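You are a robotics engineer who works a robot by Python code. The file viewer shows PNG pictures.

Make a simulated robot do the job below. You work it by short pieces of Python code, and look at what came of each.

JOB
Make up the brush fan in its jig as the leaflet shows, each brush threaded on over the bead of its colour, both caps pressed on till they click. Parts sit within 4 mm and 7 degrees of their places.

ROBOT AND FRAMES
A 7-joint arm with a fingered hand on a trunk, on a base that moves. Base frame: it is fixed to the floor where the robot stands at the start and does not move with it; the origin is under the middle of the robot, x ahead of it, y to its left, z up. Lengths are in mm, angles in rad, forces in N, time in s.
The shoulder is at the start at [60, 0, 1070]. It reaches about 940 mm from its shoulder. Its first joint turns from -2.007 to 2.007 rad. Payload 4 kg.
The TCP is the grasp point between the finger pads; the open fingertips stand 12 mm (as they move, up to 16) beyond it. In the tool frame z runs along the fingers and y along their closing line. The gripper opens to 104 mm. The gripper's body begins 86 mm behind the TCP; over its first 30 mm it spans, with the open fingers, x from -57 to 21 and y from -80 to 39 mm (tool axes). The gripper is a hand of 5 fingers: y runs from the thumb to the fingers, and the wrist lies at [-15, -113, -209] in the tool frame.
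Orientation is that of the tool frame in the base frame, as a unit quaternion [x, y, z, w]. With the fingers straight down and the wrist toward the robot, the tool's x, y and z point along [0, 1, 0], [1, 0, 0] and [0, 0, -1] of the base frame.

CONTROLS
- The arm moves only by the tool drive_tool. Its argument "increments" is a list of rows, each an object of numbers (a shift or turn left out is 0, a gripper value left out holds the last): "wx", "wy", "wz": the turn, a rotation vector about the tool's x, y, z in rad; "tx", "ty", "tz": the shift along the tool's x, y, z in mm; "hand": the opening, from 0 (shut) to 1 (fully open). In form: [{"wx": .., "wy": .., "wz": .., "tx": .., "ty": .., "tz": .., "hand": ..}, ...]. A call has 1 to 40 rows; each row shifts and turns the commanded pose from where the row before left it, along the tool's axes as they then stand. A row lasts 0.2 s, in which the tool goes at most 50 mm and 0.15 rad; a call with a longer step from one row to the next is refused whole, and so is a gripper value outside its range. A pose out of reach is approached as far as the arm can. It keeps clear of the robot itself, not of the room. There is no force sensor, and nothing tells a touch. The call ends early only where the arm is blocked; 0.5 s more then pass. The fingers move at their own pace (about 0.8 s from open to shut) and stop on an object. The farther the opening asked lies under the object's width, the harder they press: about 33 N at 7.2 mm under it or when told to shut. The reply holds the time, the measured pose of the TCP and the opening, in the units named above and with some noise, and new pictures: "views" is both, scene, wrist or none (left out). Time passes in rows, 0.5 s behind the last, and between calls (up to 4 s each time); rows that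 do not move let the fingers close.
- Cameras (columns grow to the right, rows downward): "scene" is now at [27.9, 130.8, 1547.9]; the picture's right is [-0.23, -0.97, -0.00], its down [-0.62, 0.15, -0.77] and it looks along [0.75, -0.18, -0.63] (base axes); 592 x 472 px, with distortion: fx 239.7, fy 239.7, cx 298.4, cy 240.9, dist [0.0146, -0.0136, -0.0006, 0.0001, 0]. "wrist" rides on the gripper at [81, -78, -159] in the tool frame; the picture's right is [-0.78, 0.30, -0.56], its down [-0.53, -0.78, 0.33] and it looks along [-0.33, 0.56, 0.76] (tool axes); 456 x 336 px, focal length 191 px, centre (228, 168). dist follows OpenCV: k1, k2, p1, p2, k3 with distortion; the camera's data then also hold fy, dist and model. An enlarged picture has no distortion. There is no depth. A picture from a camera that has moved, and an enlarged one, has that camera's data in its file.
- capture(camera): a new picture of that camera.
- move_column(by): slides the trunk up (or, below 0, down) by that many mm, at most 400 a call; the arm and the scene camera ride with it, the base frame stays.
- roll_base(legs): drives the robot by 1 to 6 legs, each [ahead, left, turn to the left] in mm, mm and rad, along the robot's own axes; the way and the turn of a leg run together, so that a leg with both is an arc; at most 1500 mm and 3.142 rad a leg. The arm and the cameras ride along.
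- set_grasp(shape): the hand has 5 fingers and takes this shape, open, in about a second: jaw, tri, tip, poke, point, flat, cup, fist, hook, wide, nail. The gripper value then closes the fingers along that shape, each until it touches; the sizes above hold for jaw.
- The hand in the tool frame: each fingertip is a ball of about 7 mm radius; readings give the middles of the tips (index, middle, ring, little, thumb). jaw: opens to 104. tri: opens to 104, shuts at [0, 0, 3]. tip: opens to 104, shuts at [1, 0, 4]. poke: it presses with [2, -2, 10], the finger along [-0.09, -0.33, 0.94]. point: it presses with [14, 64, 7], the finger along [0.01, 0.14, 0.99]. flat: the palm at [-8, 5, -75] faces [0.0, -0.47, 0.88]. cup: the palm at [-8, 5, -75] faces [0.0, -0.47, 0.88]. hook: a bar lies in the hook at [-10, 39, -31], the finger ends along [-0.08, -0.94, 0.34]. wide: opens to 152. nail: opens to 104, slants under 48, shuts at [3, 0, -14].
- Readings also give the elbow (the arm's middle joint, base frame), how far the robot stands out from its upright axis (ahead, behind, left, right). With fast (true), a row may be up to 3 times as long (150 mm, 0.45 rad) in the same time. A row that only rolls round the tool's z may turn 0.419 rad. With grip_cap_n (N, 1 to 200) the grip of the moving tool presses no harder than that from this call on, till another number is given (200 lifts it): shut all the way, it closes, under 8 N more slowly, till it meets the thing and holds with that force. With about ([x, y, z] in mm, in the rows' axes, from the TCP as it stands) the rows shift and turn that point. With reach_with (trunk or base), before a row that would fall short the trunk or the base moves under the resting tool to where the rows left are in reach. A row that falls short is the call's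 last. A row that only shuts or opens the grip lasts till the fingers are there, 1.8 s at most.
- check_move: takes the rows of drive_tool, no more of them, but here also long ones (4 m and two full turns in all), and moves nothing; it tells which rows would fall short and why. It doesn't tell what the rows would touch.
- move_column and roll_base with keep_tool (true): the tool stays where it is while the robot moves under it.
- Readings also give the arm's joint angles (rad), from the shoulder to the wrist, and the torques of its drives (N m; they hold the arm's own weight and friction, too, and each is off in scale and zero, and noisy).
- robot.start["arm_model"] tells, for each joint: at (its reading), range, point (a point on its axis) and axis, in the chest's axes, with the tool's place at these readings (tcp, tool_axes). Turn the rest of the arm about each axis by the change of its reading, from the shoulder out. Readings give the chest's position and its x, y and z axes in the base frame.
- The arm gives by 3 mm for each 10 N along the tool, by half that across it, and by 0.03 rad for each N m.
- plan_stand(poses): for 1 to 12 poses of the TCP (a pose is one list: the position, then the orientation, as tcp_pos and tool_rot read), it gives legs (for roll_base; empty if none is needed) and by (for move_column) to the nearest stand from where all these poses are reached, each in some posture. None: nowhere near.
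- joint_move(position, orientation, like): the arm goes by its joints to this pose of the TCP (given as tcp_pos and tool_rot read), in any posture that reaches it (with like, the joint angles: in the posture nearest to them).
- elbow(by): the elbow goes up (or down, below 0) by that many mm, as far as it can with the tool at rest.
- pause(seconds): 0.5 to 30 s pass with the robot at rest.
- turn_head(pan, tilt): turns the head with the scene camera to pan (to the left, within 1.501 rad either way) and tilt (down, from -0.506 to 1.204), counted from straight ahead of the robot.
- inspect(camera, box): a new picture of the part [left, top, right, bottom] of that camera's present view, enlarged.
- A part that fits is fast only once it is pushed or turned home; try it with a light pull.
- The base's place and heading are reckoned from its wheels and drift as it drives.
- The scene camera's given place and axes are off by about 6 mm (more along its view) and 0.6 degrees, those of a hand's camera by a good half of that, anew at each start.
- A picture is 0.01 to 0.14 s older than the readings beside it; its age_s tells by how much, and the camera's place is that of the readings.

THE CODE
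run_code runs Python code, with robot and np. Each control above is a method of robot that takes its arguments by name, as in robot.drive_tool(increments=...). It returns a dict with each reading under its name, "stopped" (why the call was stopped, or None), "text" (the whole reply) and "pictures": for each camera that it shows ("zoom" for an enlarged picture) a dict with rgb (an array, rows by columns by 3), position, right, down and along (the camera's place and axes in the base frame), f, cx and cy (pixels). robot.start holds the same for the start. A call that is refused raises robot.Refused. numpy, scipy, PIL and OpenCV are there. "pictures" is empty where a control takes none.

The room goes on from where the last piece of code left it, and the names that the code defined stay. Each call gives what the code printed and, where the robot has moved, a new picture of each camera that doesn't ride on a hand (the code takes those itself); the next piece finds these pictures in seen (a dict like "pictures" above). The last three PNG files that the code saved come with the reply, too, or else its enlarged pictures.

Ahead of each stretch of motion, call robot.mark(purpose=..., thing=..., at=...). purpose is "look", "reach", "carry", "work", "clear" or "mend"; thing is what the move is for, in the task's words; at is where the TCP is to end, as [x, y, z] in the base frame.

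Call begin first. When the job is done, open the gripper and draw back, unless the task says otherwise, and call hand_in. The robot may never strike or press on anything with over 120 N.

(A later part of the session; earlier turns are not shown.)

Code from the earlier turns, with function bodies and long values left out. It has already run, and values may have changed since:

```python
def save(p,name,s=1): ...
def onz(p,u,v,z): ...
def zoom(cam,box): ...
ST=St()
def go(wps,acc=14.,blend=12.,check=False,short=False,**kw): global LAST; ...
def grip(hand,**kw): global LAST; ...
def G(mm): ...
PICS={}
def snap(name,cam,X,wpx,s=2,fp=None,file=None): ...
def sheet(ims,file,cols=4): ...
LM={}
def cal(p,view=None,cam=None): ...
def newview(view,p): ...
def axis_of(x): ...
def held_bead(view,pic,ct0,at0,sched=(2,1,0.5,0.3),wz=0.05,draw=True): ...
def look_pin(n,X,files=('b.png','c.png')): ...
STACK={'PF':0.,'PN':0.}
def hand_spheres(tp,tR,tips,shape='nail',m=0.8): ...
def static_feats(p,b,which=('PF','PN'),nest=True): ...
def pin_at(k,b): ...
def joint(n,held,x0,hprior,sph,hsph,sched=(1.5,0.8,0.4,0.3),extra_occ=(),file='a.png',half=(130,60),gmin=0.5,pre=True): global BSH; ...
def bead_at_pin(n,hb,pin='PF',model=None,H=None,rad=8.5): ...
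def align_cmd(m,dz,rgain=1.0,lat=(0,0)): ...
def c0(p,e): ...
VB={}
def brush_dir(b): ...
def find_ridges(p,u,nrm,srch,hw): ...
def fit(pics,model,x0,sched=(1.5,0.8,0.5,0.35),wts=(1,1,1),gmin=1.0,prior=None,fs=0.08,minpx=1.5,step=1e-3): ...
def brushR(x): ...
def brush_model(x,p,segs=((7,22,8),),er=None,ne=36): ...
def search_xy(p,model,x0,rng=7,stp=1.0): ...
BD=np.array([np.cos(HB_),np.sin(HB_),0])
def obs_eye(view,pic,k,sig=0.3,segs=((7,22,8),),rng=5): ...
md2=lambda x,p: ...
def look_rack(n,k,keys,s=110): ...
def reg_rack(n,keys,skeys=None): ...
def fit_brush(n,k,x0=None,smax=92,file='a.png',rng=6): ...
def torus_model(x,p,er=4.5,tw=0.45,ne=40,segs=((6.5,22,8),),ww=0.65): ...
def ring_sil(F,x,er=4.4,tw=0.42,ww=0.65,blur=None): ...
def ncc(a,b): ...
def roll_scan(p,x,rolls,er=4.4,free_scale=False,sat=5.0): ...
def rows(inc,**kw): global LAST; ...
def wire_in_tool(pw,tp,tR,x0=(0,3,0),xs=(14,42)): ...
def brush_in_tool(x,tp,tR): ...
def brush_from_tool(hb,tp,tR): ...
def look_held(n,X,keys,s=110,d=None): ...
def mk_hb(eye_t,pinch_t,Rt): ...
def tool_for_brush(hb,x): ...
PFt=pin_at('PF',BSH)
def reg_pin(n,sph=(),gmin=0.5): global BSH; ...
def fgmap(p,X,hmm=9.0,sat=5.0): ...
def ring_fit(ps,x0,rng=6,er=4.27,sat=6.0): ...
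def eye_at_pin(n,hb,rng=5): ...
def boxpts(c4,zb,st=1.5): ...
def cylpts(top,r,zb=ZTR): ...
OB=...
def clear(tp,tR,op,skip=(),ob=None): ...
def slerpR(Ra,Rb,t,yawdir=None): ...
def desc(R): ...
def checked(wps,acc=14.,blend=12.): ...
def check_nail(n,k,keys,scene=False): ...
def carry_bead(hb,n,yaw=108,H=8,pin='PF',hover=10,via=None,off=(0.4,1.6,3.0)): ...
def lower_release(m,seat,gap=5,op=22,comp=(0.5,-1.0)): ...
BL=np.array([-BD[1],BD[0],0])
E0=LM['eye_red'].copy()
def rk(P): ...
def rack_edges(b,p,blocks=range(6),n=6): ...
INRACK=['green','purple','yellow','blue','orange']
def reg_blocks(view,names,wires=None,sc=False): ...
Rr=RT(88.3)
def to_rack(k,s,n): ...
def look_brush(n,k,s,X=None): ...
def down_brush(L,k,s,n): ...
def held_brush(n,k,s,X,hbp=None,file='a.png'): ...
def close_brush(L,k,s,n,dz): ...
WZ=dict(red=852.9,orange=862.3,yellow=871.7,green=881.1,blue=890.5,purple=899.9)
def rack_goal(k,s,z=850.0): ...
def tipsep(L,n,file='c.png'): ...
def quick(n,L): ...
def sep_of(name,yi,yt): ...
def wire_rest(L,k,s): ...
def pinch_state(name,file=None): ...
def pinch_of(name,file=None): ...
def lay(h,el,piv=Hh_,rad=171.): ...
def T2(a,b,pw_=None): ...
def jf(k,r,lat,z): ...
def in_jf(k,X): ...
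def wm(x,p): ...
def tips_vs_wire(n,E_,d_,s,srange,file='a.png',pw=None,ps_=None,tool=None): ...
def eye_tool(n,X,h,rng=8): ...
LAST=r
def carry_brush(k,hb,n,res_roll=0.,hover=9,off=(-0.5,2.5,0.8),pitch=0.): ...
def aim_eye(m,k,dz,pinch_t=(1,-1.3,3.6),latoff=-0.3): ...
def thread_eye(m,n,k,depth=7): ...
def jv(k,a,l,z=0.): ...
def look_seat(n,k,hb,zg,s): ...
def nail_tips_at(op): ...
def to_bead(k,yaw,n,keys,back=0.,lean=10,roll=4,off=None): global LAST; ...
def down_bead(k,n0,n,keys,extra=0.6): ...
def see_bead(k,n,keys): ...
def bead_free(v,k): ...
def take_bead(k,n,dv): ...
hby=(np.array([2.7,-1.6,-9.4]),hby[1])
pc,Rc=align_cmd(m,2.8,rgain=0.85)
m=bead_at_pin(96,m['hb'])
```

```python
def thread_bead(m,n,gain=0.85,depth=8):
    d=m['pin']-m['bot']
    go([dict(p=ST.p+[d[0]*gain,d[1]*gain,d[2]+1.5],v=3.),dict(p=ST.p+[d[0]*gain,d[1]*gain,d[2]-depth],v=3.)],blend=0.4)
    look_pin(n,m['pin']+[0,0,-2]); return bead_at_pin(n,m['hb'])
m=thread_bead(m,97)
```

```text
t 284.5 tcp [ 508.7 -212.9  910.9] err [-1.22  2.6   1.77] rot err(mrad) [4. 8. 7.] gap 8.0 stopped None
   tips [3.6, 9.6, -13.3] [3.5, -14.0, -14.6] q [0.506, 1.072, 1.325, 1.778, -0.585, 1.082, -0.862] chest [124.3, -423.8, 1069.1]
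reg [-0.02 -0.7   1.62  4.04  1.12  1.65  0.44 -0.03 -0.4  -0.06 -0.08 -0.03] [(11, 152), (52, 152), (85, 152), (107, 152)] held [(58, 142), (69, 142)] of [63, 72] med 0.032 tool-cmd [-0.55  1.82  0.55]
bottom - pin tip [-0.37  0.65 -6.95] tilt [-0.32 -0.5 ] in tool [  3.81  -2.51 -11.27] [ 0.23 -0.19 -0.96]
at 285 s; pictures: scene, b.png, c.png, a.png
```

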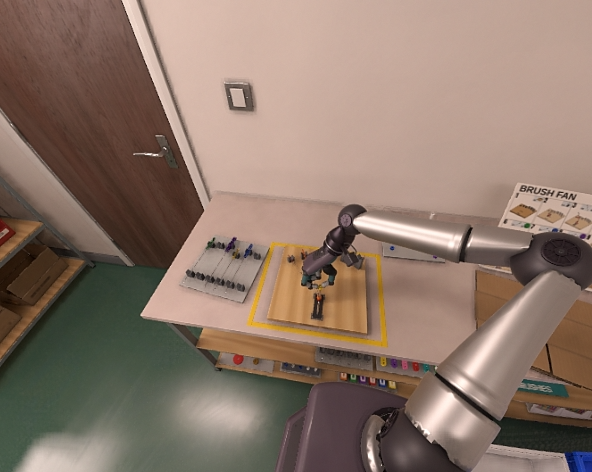

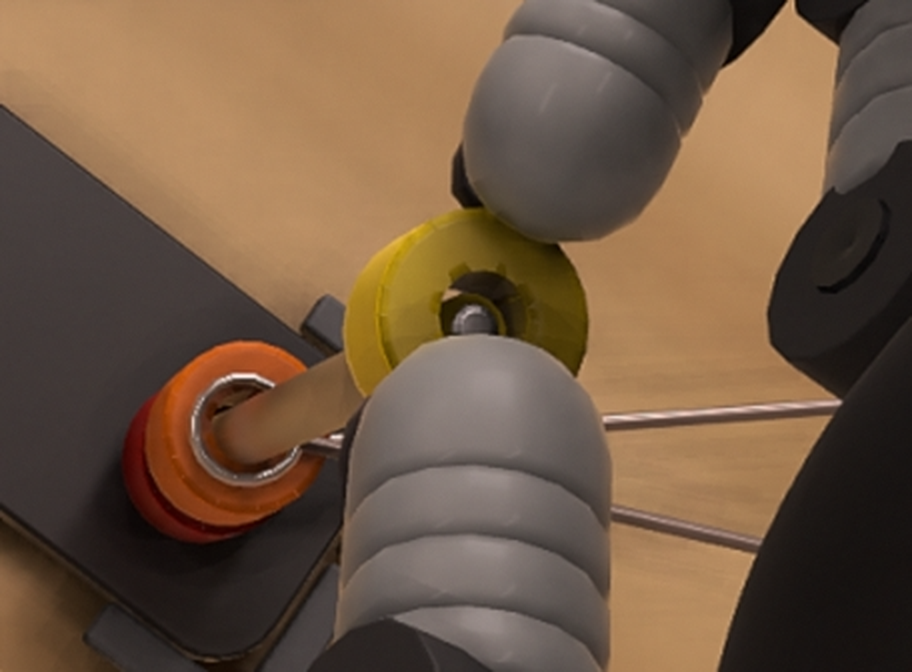

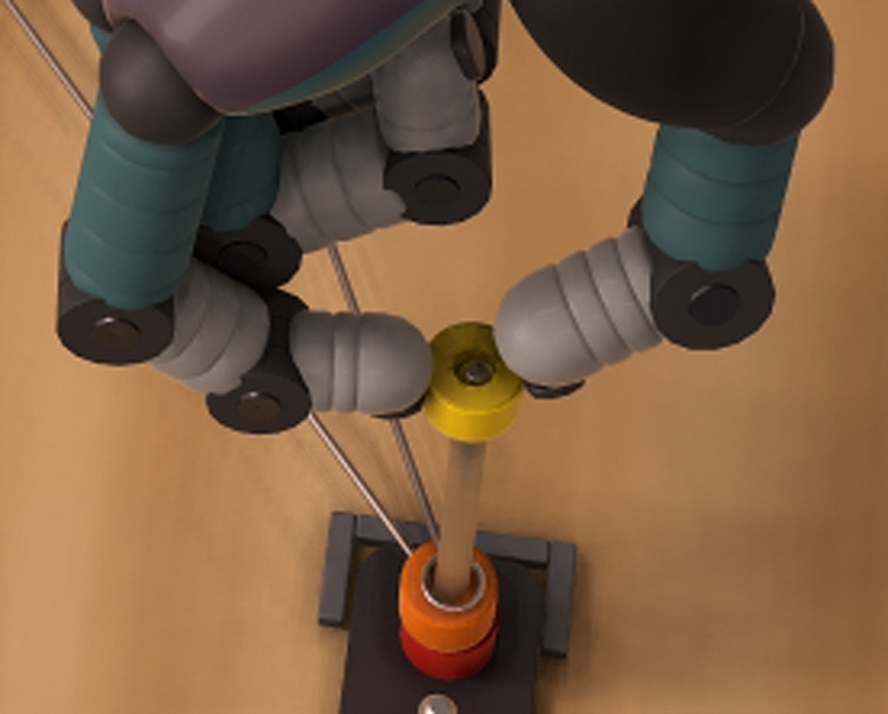

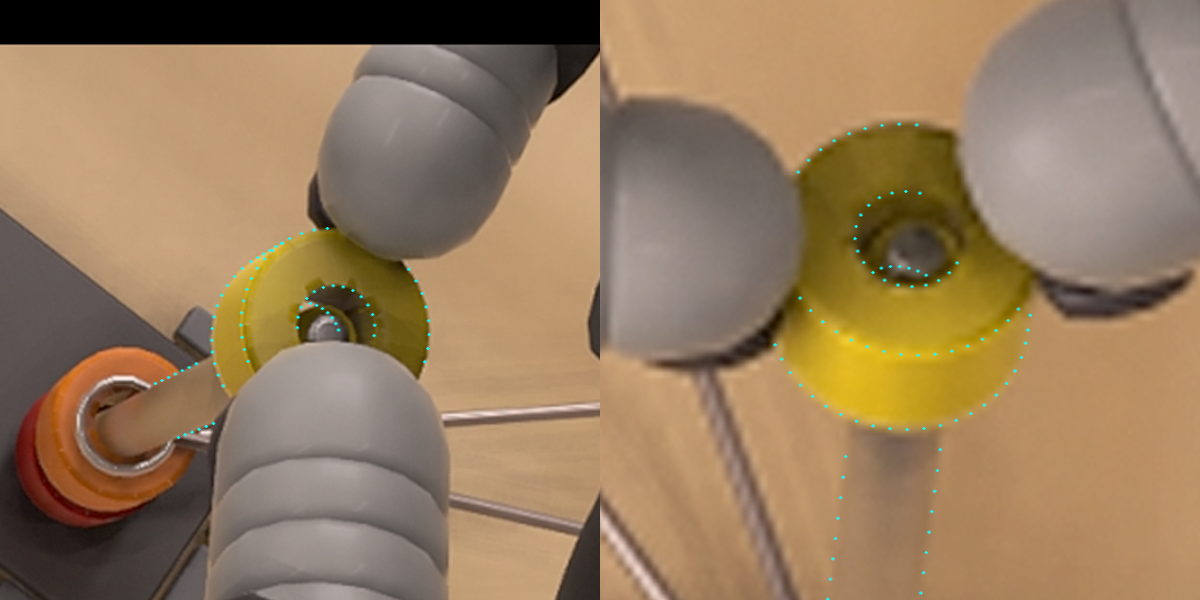

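```python
lower_release(m,844.2+STACK['PF'],comp=(1.0,-1.9))
robot.mark(purpose='clear',thing='yellow bead',at=[510,-214,930])
grip(G(22)); STACK['PF']+=8
look_pin(98,np.r_[PFt[:2],872])
b=snap('s98_r','scene',E0+BD*150-BL*57,80,file='a.png',s=2)
```

```text
t 286.1 tcp [ 509.  -215.2  863.9] err [-1.75  1.89  0.65] rot err(mrad) [ 4. 10.  7.] gap 8.0 stopped None
   tips [3.6, 9.6, -13.3] [3.5, -14.0, -14.6] q [0.48, 1.148, 1.246, 1.796, -0.661, 1.005, -0.869] chest [124.8, -422.7, 1069.3]
t 287.6 tcp [ 508.8 -215.2  863.8] err [-1.95  1.89  0.55] rot err(mrad) [ 4. 10.  7.] gap 22.0 stopped None
   tips [3.3, 18.7, -14.1] [2.3, -19.6, -14.3] q [0.48, 1.148, 1.246, 1.796, -0.661, 1.004, -0.869] chest [124.7, -422.7, 1069.3]
at 288 s; pictures: scene, b.png, c.png, a.png
```

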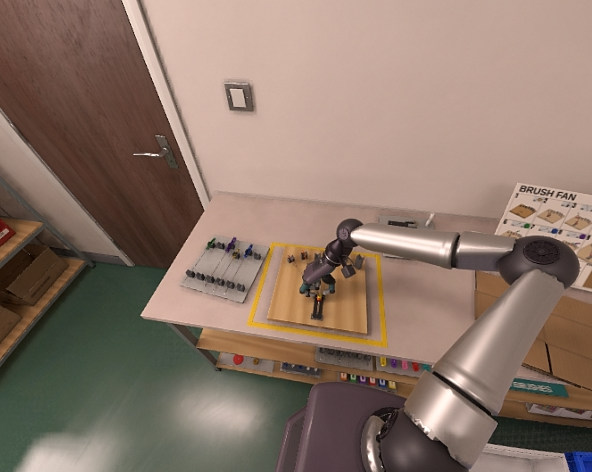

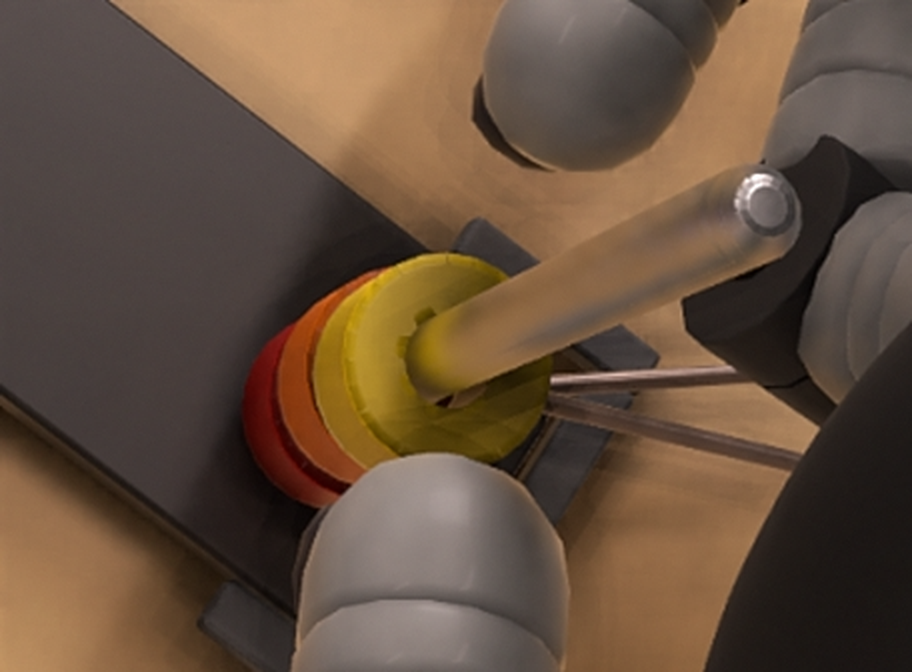

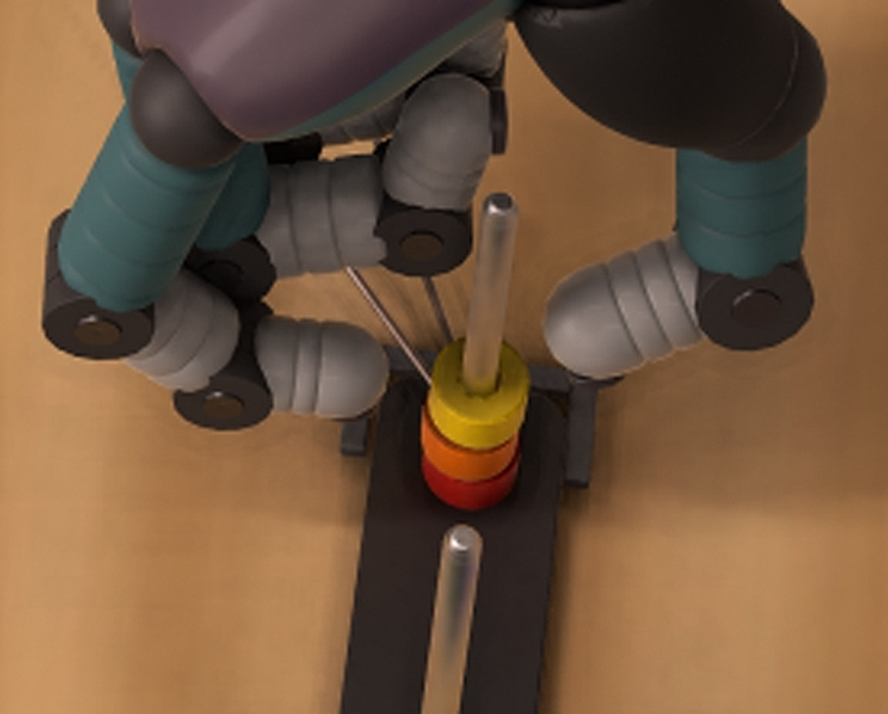

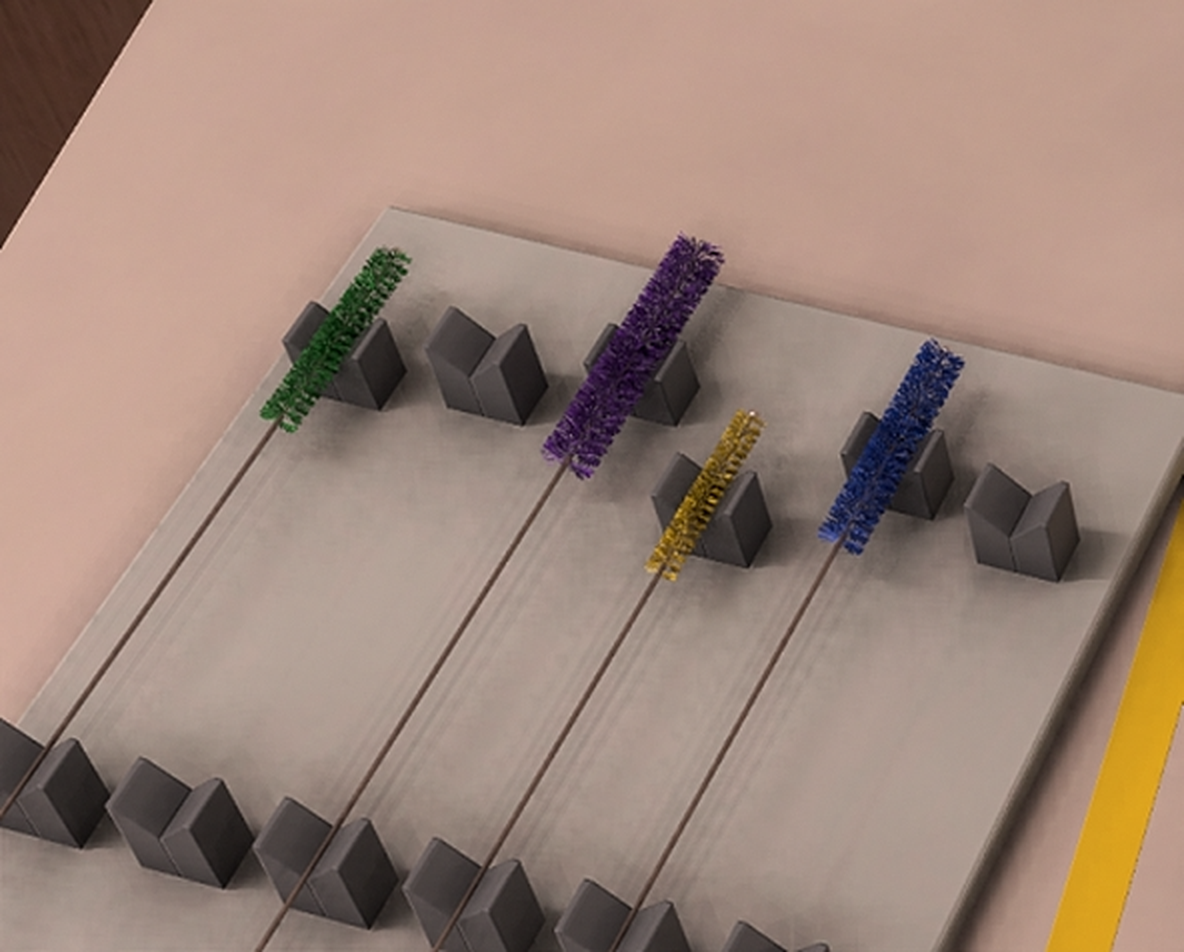

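```python
newview('s98r',PICS['s98_r']); q=cal(PICS['s98_r'],'s98r')
def rkk(k,P): v=np.array(P)-LM['eye_'+k]; return np.array([v@BD,v@BL,P[2]]).round(1)
for k,uv in dict(green=(382,410),purple=(678,424),yellow=(752,567),blue=(933,518),orange=(1060,581)).items(): print(k,'V corner',rkk(k,onz(q,uv[0]/2,uv[1]/2,828.4)))
for k,uv in dict(green=(277,424),purple=(565,464),yellow=(661,574),blue=(840,543)).items(): print(k,'bristles',rkk(k,onz(q,uv[0]/2,uv[1]/2,846.6)),'jig V near face',in_jf(k,VB[k]).round(1))
print('check near V',rkk('red',onz(q,225/2,886/2,828.4)))
```

```text
green V corner [166.3 -11.4 828.4]
purple V corner [183.8 -11.  828.4]
yellow V corner [147.6 -11.7 828.4]
blue V corner [174.6 -10.6 828.4]
orange V corner [166.3 -10.9 828.4]
green bristles [142.8  -0.6 846.6] jig V near face [168.    0.1 872.6]
purple bristles [151.9  -0.2 846.6] jig V near face [180.7   0.1 893. ]
yellow bristles [128.   -0.7 846.6] jig V near face [148.8   0.1 865.4]
blue bristles [149.   -0.3 846.6] jig V near face [176.2   0.1 881.9]
check near V [ 28.4 -11.2 828.4]
at 288 s; pictures: none, as the robot has not moved
```

```python
GS=dict(yellow=136.5,green=152.,blue=158.,purple=161.); GOP=dict(yellow=18,green=20,blue=21,purple=24); PINCH=np.array([0.3,0.0,3.2])
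def head_goal(k): return LM['eye_'+k]+BD*GS[k]-Rr@PINCH
def to_head(k,n,off=(-1.5,2.2,1.5)):
    global LAST
    g=head_goal(k); hov=g-off+[0,0,44]; R0=ST.R.copy(); p0=ST.p.copy(); up=np.r_[p0[:2],max(931,p0[2]+12)]
    wps=[dict(p=up,v=25.),dict(p=up+[8,25,14],R=slerpR(R0,Rr,0.1)),dict(p=hov+[0,-20,25],R=Rr),dict(p=hov,v=25.)]
    if not checked(wps+[dict(p=g-off)],blend=6): return
    robot.mark(purpose='reach',thing=k+' brush',at=[round(float(v),1) for v in g])
    go(wps,blend=6); r=robot.set_grasp(shape='tip'); LAST=r; ST.hand=1.0
    return look_brush(n,k,GS[k])
L=to_head('yellow',99)
```

```text
16 rows: every row is in reach
t 291.0 tcp [587.3 119.8 892.7] err [-2.34  4.44  0.38] rot err(mrad) [ 2. 14.  8.] gap 22.0 stopped None
   tips [3.3, 18.7, -14.1] [2.3, -19.6, -14.3] q [-0.311, 1.22, 1.072, 1.096, -0.733, 0.717, -0.445] chest [125.2, -421.3, 1068.7]
reg [ 0.1  -0.15  0.6  -1.55  0.22  1.08] [(236, 360)] tool [587.06 118.41 892.78]
tool-cmd [-2.58  3.05  0.46] rot [0.3  0.4  0.42]
at 293 s; pictures: scene, a.png, b.png, c.png
```

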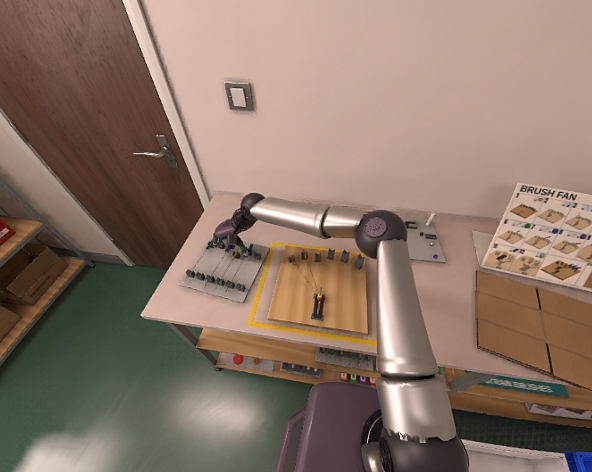

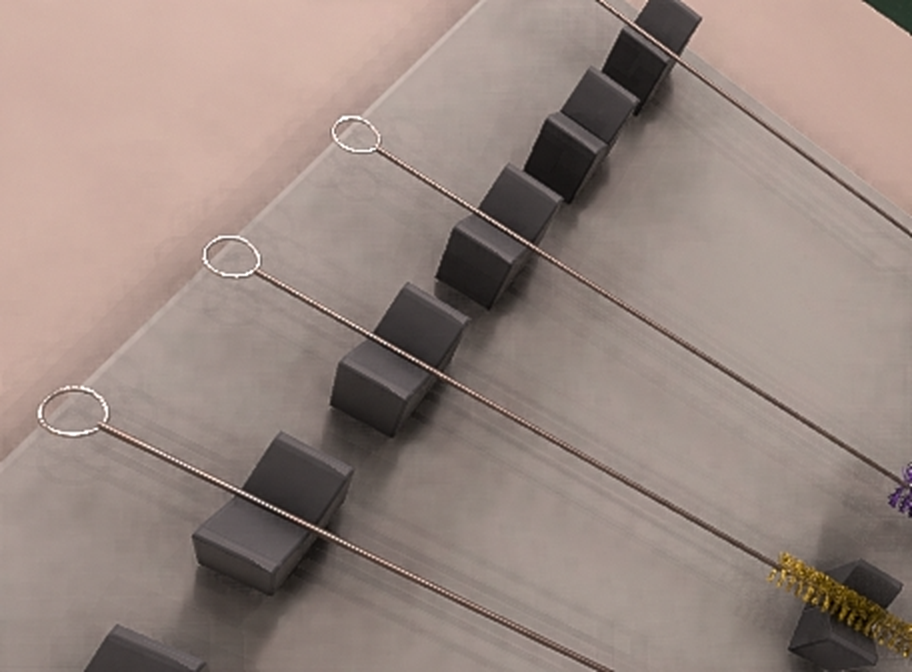

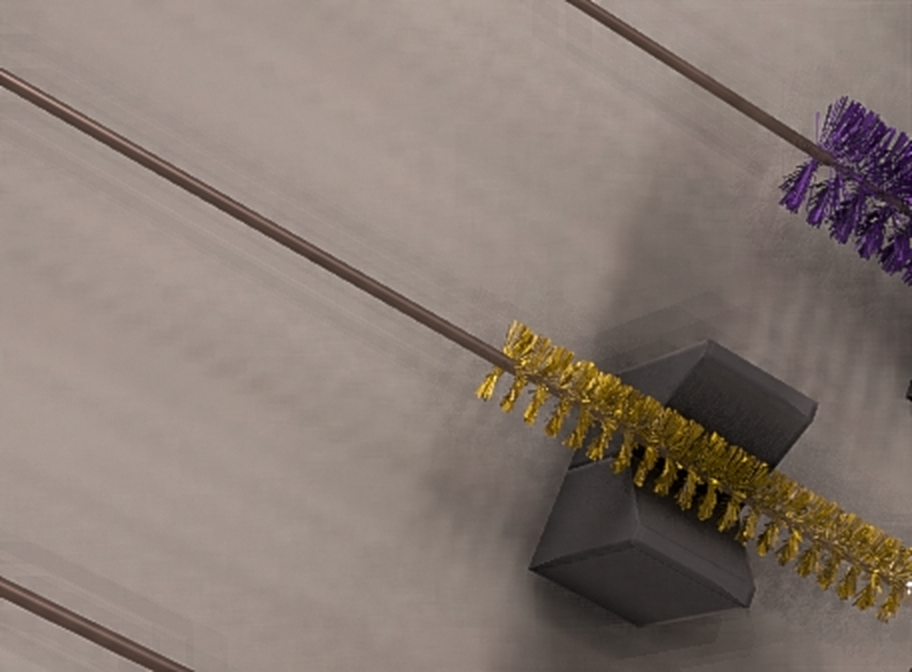

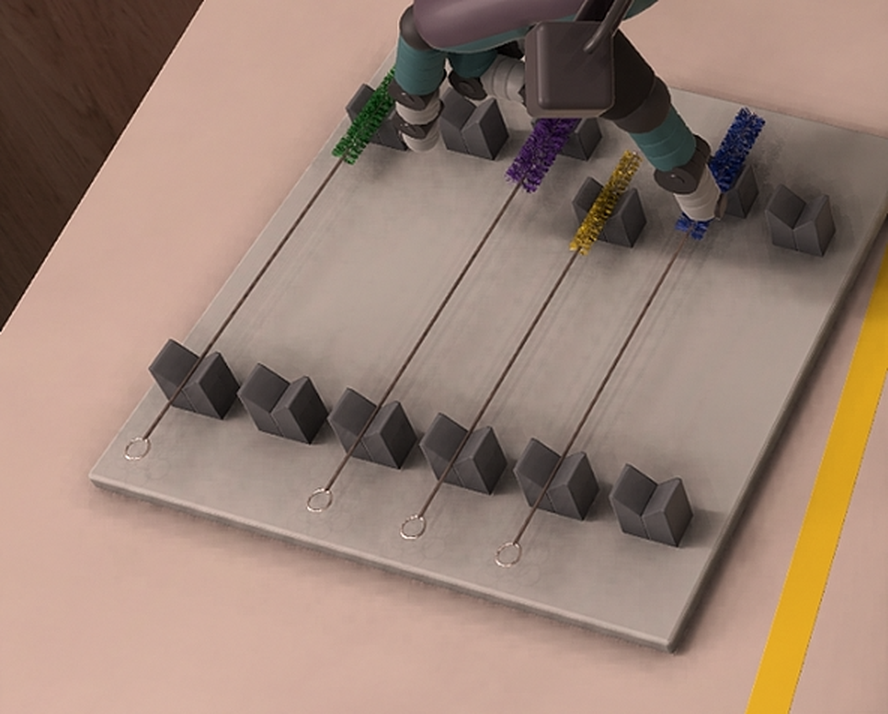

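```python
def down_head(L,k,n):
    g=head_goal(k); pc=ST.p+g-L['tp']+[0,0,0.8]
    go([dict(p=pc+[0,0,27],hand=G(GOP[k]+4),v=10.),dict(p=pc+[0,0,8],hand=G(GOP[k]),v=10.),dict(p=pc,v=5.)],blend=2)
    L=look_brush(n,k,GS[k]); dv=L['tR'].T@(LM['eye_'+k]+BD*GS[k]-L['tp'])-PINCH; print('to go (tool)',dv,LAST['fingertips'][0],LAST['fingertips'][4]); return L,dv
L,dv=down_head(L,'yellow',100)
```

```text
t 297.4 tcp [586.7 117.6 852. ] err [-4.03  3.08  1.83] rot err(mrad) [ 2. 12.  8.] gap 16.4 stopped None
   tips [1.3, 13.1, 3.9] [-0.6, -14.5, 2.3] q [-0.316, 1.278, 1.035, 1.105, -0.749, 0.651, -0.463] chest [125.2, -421.3, 1068.7]
reg [ 0.31  1.18  1.05 -0.69 -0.07  3.98] [(227, 360)] tool [587.66 117.1  851.76]
tool-cmd [-3.06  2.59  1.6 ] rot [0.33 0.39 0.41]
to go (tool) [-0.51  0.45  1.94] [1.3, 13.1, 3.9] [-0.6, -14.5, 2.3]
at 297 s; pictures: scene, a.png, b.png, c.png
```

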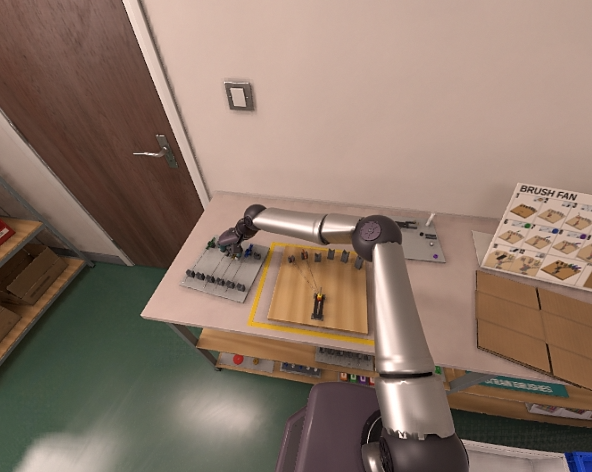

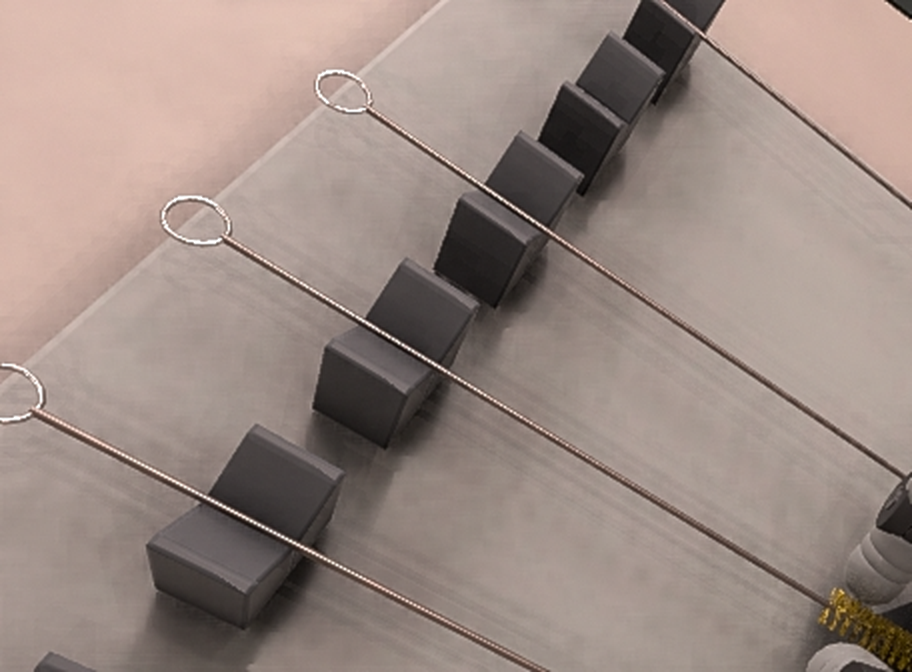

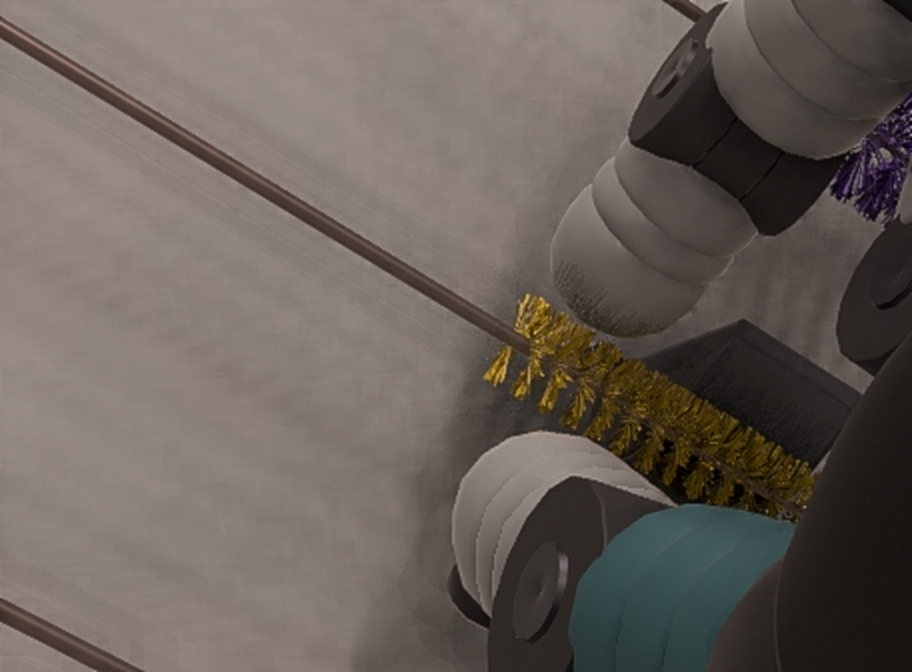

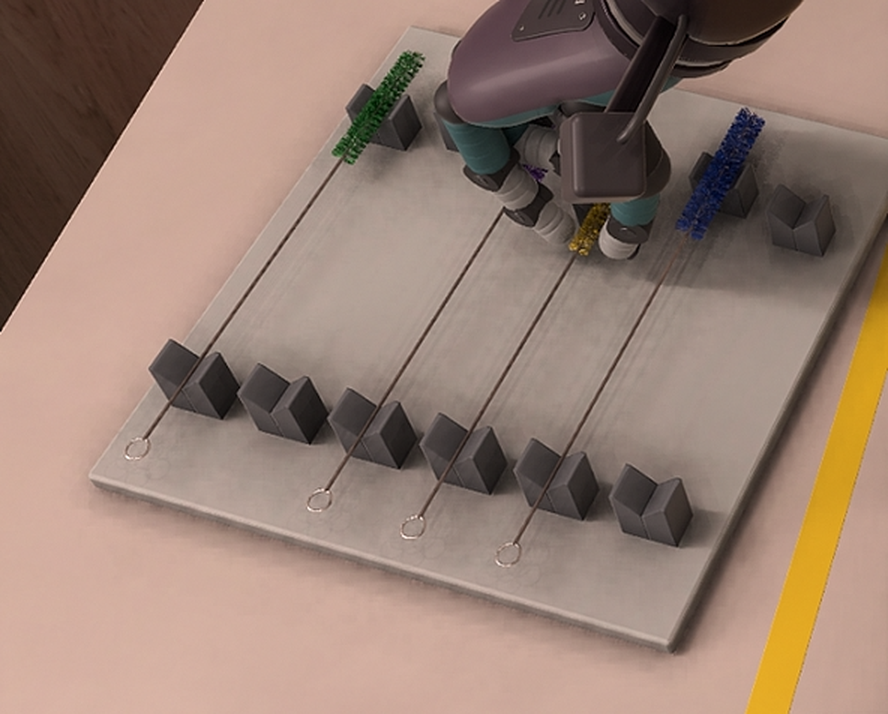

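```python
def take_head(k,n,dv,cap=4):
    rows([dict(tx=float(dv[0]),ty=float(dv[1]),tz=float(dv[2])),dict(hand=0.0)],grip_cap_n=cap); INRACK.remove(k)
    robot.mark(purpose='carry',thing=k+' brush',at=[round(float(v),1) for v in jf(k,GS[k],0,WZ[k]+4)])
    go(dict(p=ST.p+[0,0,22],v=8.))
    x,tp,tR,_=eye_tool(n,LM['eye_'+k]+[0,-4,22],-1.7,rng=13); save(zoom('wrist',[178,160,254,216]),'b.png',2); snap('s%d_r'%n,'scene',E0+BD*70-BL*57,98,file='c.png',s=1.5)
    e,Rt=brush_in_tool(x,tp,tR); return mk_hb(e,[0.8,-0.8,3.3],Rt)
hbY=take_head('yellow',101,[-0.3,0.3,1.8])
```

```text
t 299.0 tcp [587.  118.7 849.8] err [-4.03  3.89  1.43] rot err(mrad) [ 4. 12.  8.] gap 0.1 stopped None
   tips [2.4, 5.3, 4.2] [0.5, -10.4, 3.2] q [-0.319, 1.281, 1.033, 1.101, -0.749, 0.649, -0.463] chest [125.2, -421.1, 1068.7]
[[2.4, 5.3, 4.2], [-8.7, -4.2, -52.6], [-24.9, -7.1, -60.9], [-35.8, -7.6, -66.9], [0.5, -10.4, 3.2]]
t 300.3 tcp [587.7 116.9 871. ] err [-3.33  2.09  0.63] rot err(mrad) [ 2. 12.  8.] gap 0.1 stopped None
   tips [1.3, 4.8, 3.4] [0.7, -12.2, 3.5] q [-0.311, 1.246, 1.044, 1.108, -0.733, 0.675, -0.459] chest [125.2, -421.3, 1068.7]
ring [451.34 109.85 866.67] roll 0.9 ncc [np.float64(0.82), np.float64(0.76)] rays [0.2, 0.2]
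t 300.3 eye in tool [136.42  -7.87   4.63] on the plane z=5 [136.55  -7.71]
at 300 s; pictures: scene, a.png, b.png, c.png
```

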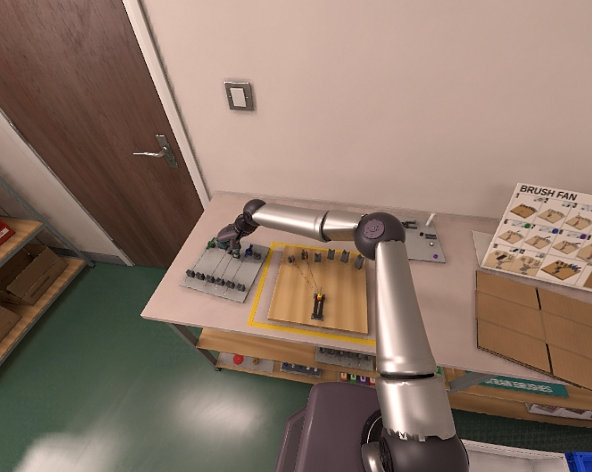

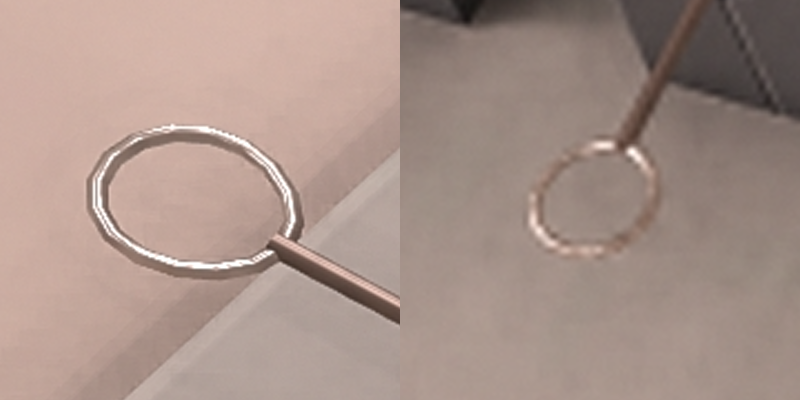

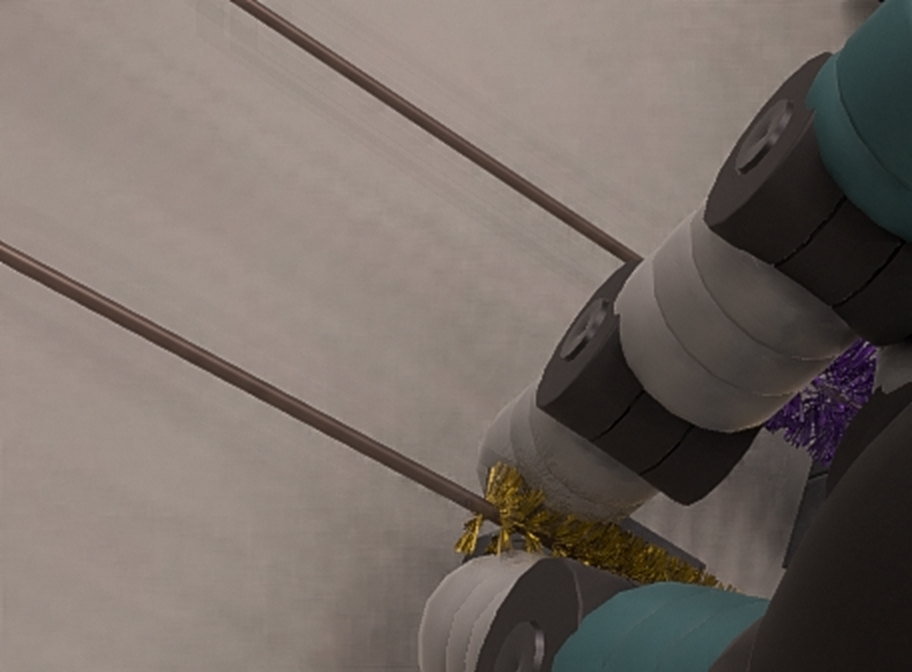

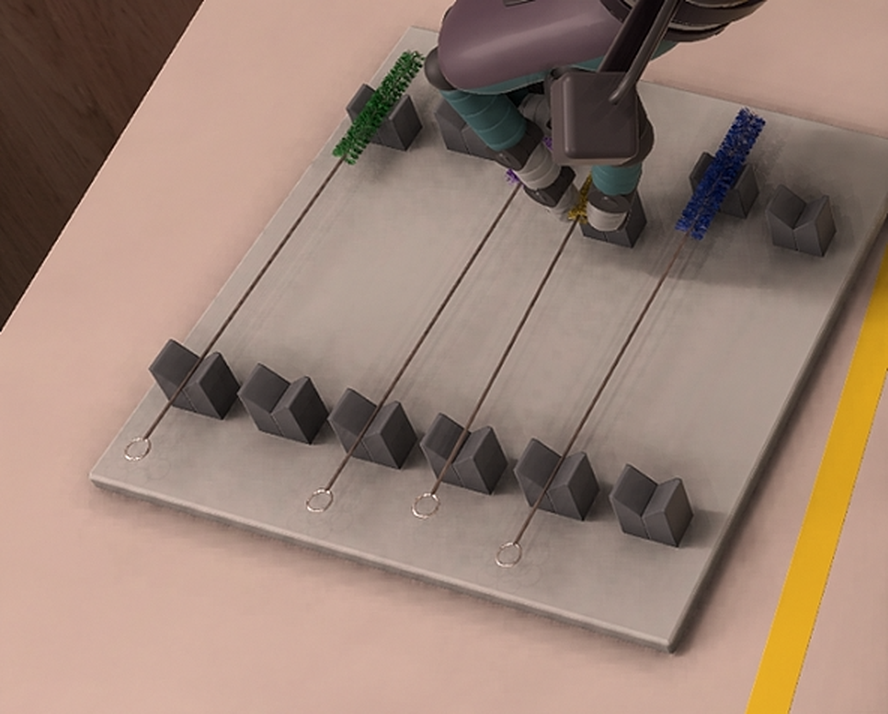

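```python
def pinch_now():
    f=np.array(LAST['fingertips']); return np.array([(f[0,0]+f[4,0])/2,(f[0,1]+f[4,1])/2+0.55,3.4])
hbY=mk_hb(hbY[0],pinch_now(),hbY[1])
if carry_brush('yellow',hbY,102,hover=8,off=(-0.5,2.0,2.5)): m=eye_at_pin(102,hbY,rng=10)
```

```text
tool at jig [ 640.3  -177.87  932.18] (102.43294261772222, array([0.49, 0.7 , 0.01]))
17 rows: every row is in reach
t 303.7 tcp [ 637.8 -177.4  928.5] err [-3.    2.47 -1.18] rot err(mrad) [2. 9. 5.] gap 0.1 stopped None
   tips [1.3, 4.8, 3.4] [0.7, -12.2, 3.5] q [0.456, 1.206, 1.361, 1.466, -0.63, 1.038, -1.033] chest [125.3, -423.0, 1069.9]
reg [ 0.09  0.44 -1.76  1.32  6.18  6.2   0.3  -0.12 -0.75  0.06 -0.24  0.01] [(44, 152), (69, 152), (125, 152), (134, 152)] tool-cmd [-1.85  0.68  1.72]
ring [ 507.53 -217.5   927.25] roll 0.8 ncc [np.float64(0.83), np.float64(0.8)] rays [0.01, 0.01]
eye - pin tip [-1.33 -2.4   6.42] eye in tool [136.57  -8.7    5.36] expected [136.42  -7.87   4.63]
at 304 s; pictures: scene, b.png, c.png, a.png
```

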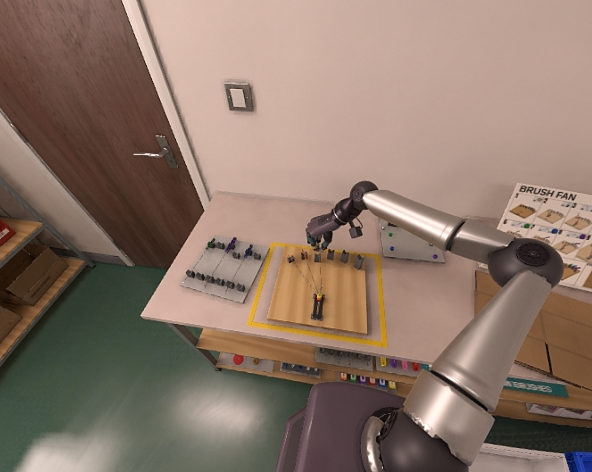

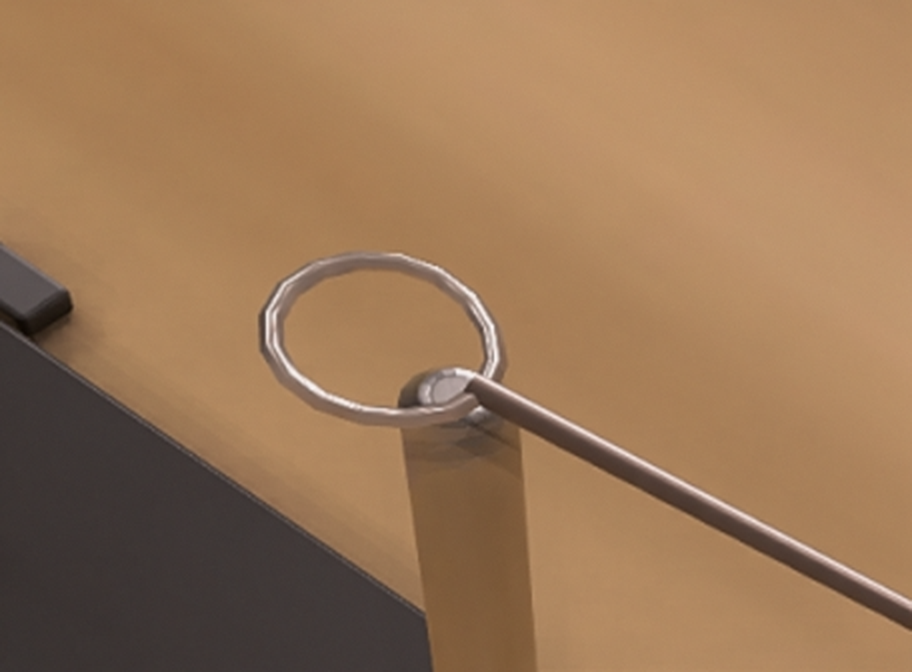

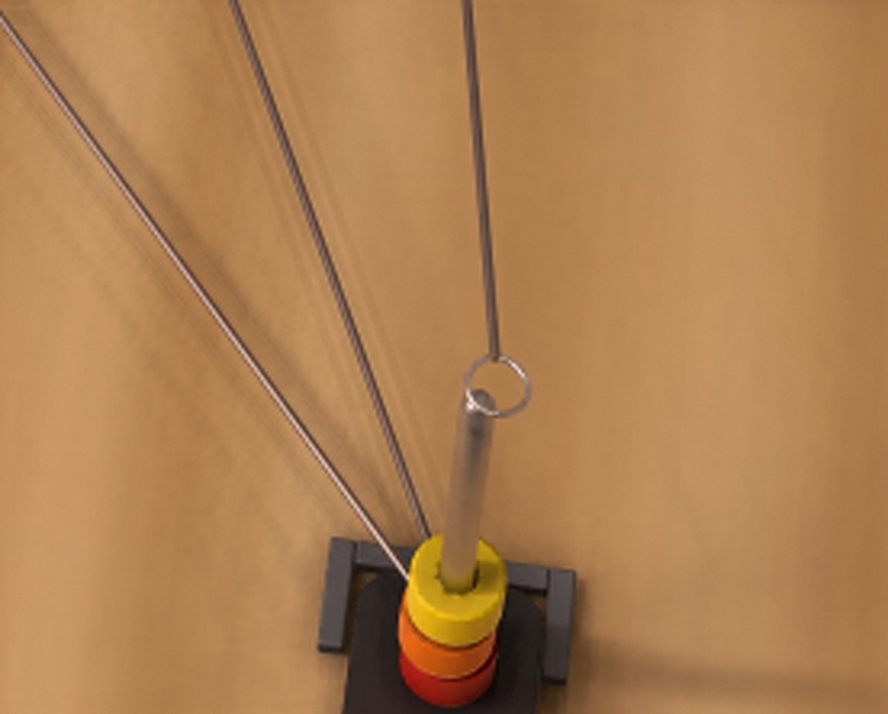

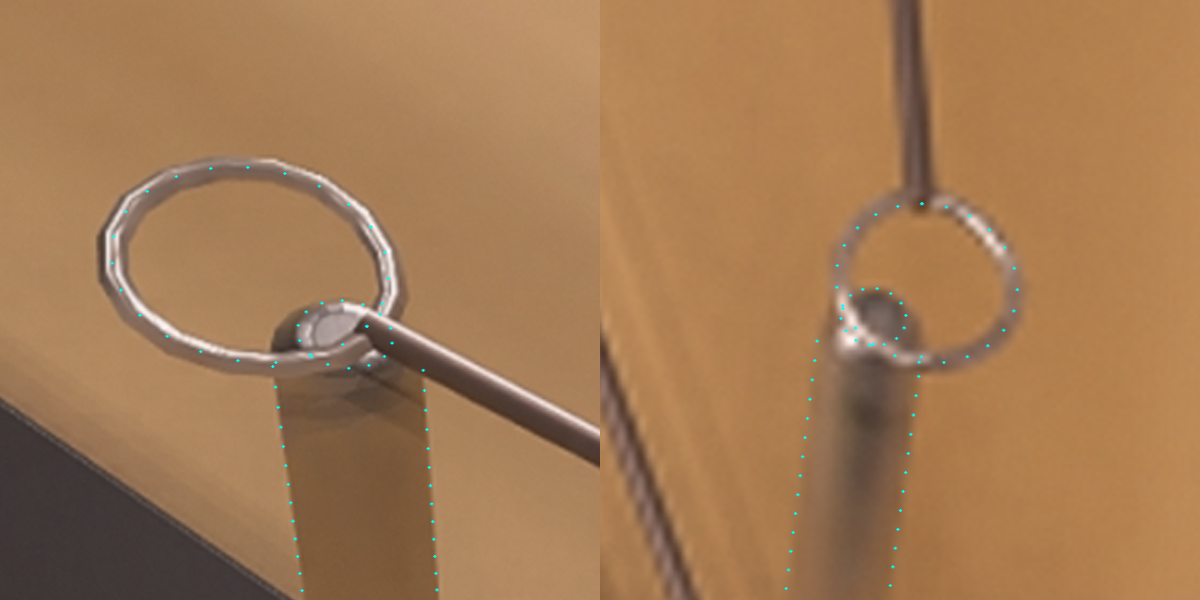

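```python
import inspect as _i
print({k:(v if not isinstance(v,(list,dict)) else '...') for k,v in m.items()})
print(ST.p,desc(ST.R),ST.hand)
```

```text
{'x': array([ 507.53, -217.5 ,  927.25,    0.25,    0.  ,    0.01]), 'tp': array([ 638.95, -179.19,  931.4 ]), 'tR': array([[-0.98, -0.22, -0.01],
       [-0.22,  0.98, -0.01],
       [ 0.01, -0.01, -1.  ]]), 'pin': array([ 508.86, -215.09,  920.83]), 'ps': '...', 'fix': <function reg_pin.<locals>.fix at 0x7f4343a6bd80>}
[ 640.8  -179.87  929.68] (102.43294261772222, array([0.49, 0.7 , 0.01])) 0.0
at 304 s; pictures: none, as the robot has not moved
```

```python
k='yellow'
pc,Rc=aim_eye(m,k,3.5,pinch_t=pinch_now()); print(pc-ST.p)
print(LAST['fingertips'])
```

```text
pinch in the V frame [133.8   -0.79 928.03] turn [-0.08  0.32 -0.63]
[ 1.77  0.95 -3.71]
[[1.3, 4.8, 3.4], [-8.6, -4.3, -54.4], [-25.4, -5.1, -60.9], [-36.1, -7.1, -66.9], [0.7, -12.2, 3.5]]
at 304 s; pictures: none, as the robot has not moved
```

```python
hbY=brush_in_tool(m['x'],m['tp'],m['tR'])
go(dict(p=pc,R=Rc,v=8.)); look_pin(103,m['pin']+[0,0,3]); m=eye_at_pin(103,hbY,rng=4); print(in_jf(k,m['tp']+m['tR']@pinch_now()))
```

```text
t 304.2 tcp [ 639.5 -176.2  926. ] err [-3.07  2.72  0.03] rot err(mrad) [ 1. 11.  8.] gap 0.1 stopped None
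   tips [1.3, 4.8, 3.4] [0.7, -12.2, 3.5] q [0.447, 1.211, 1.354, 1.454, -0.628, 1.04, -1.028] chest [125.4, -423.0, 1069.9]
reg [ 0.13 -0.09  0.27  1.77  5.26  4.8   0.24 -0.09 -0.67  0.08 -0.22  0.01] [(50, 152), (77, 152), (120, 152), (136, 152)] tool-cmd [-1.45  0.13  2.48]
ring [ 509.25 -215.94  925.44] roll 0.6 ncc [np.float64(0.79), np.float64(0.79)] rays [0.0, 0.0]
eye - pin tip [ 0.37 -0.87  4.61] eye in tool [136.65  -8.69   5.51] expected [136.57  -8.7    5.36]
[135.92  -0.95 925.1 ]
at 304 s; pictures: scene, b.png, c.png, a.png
```

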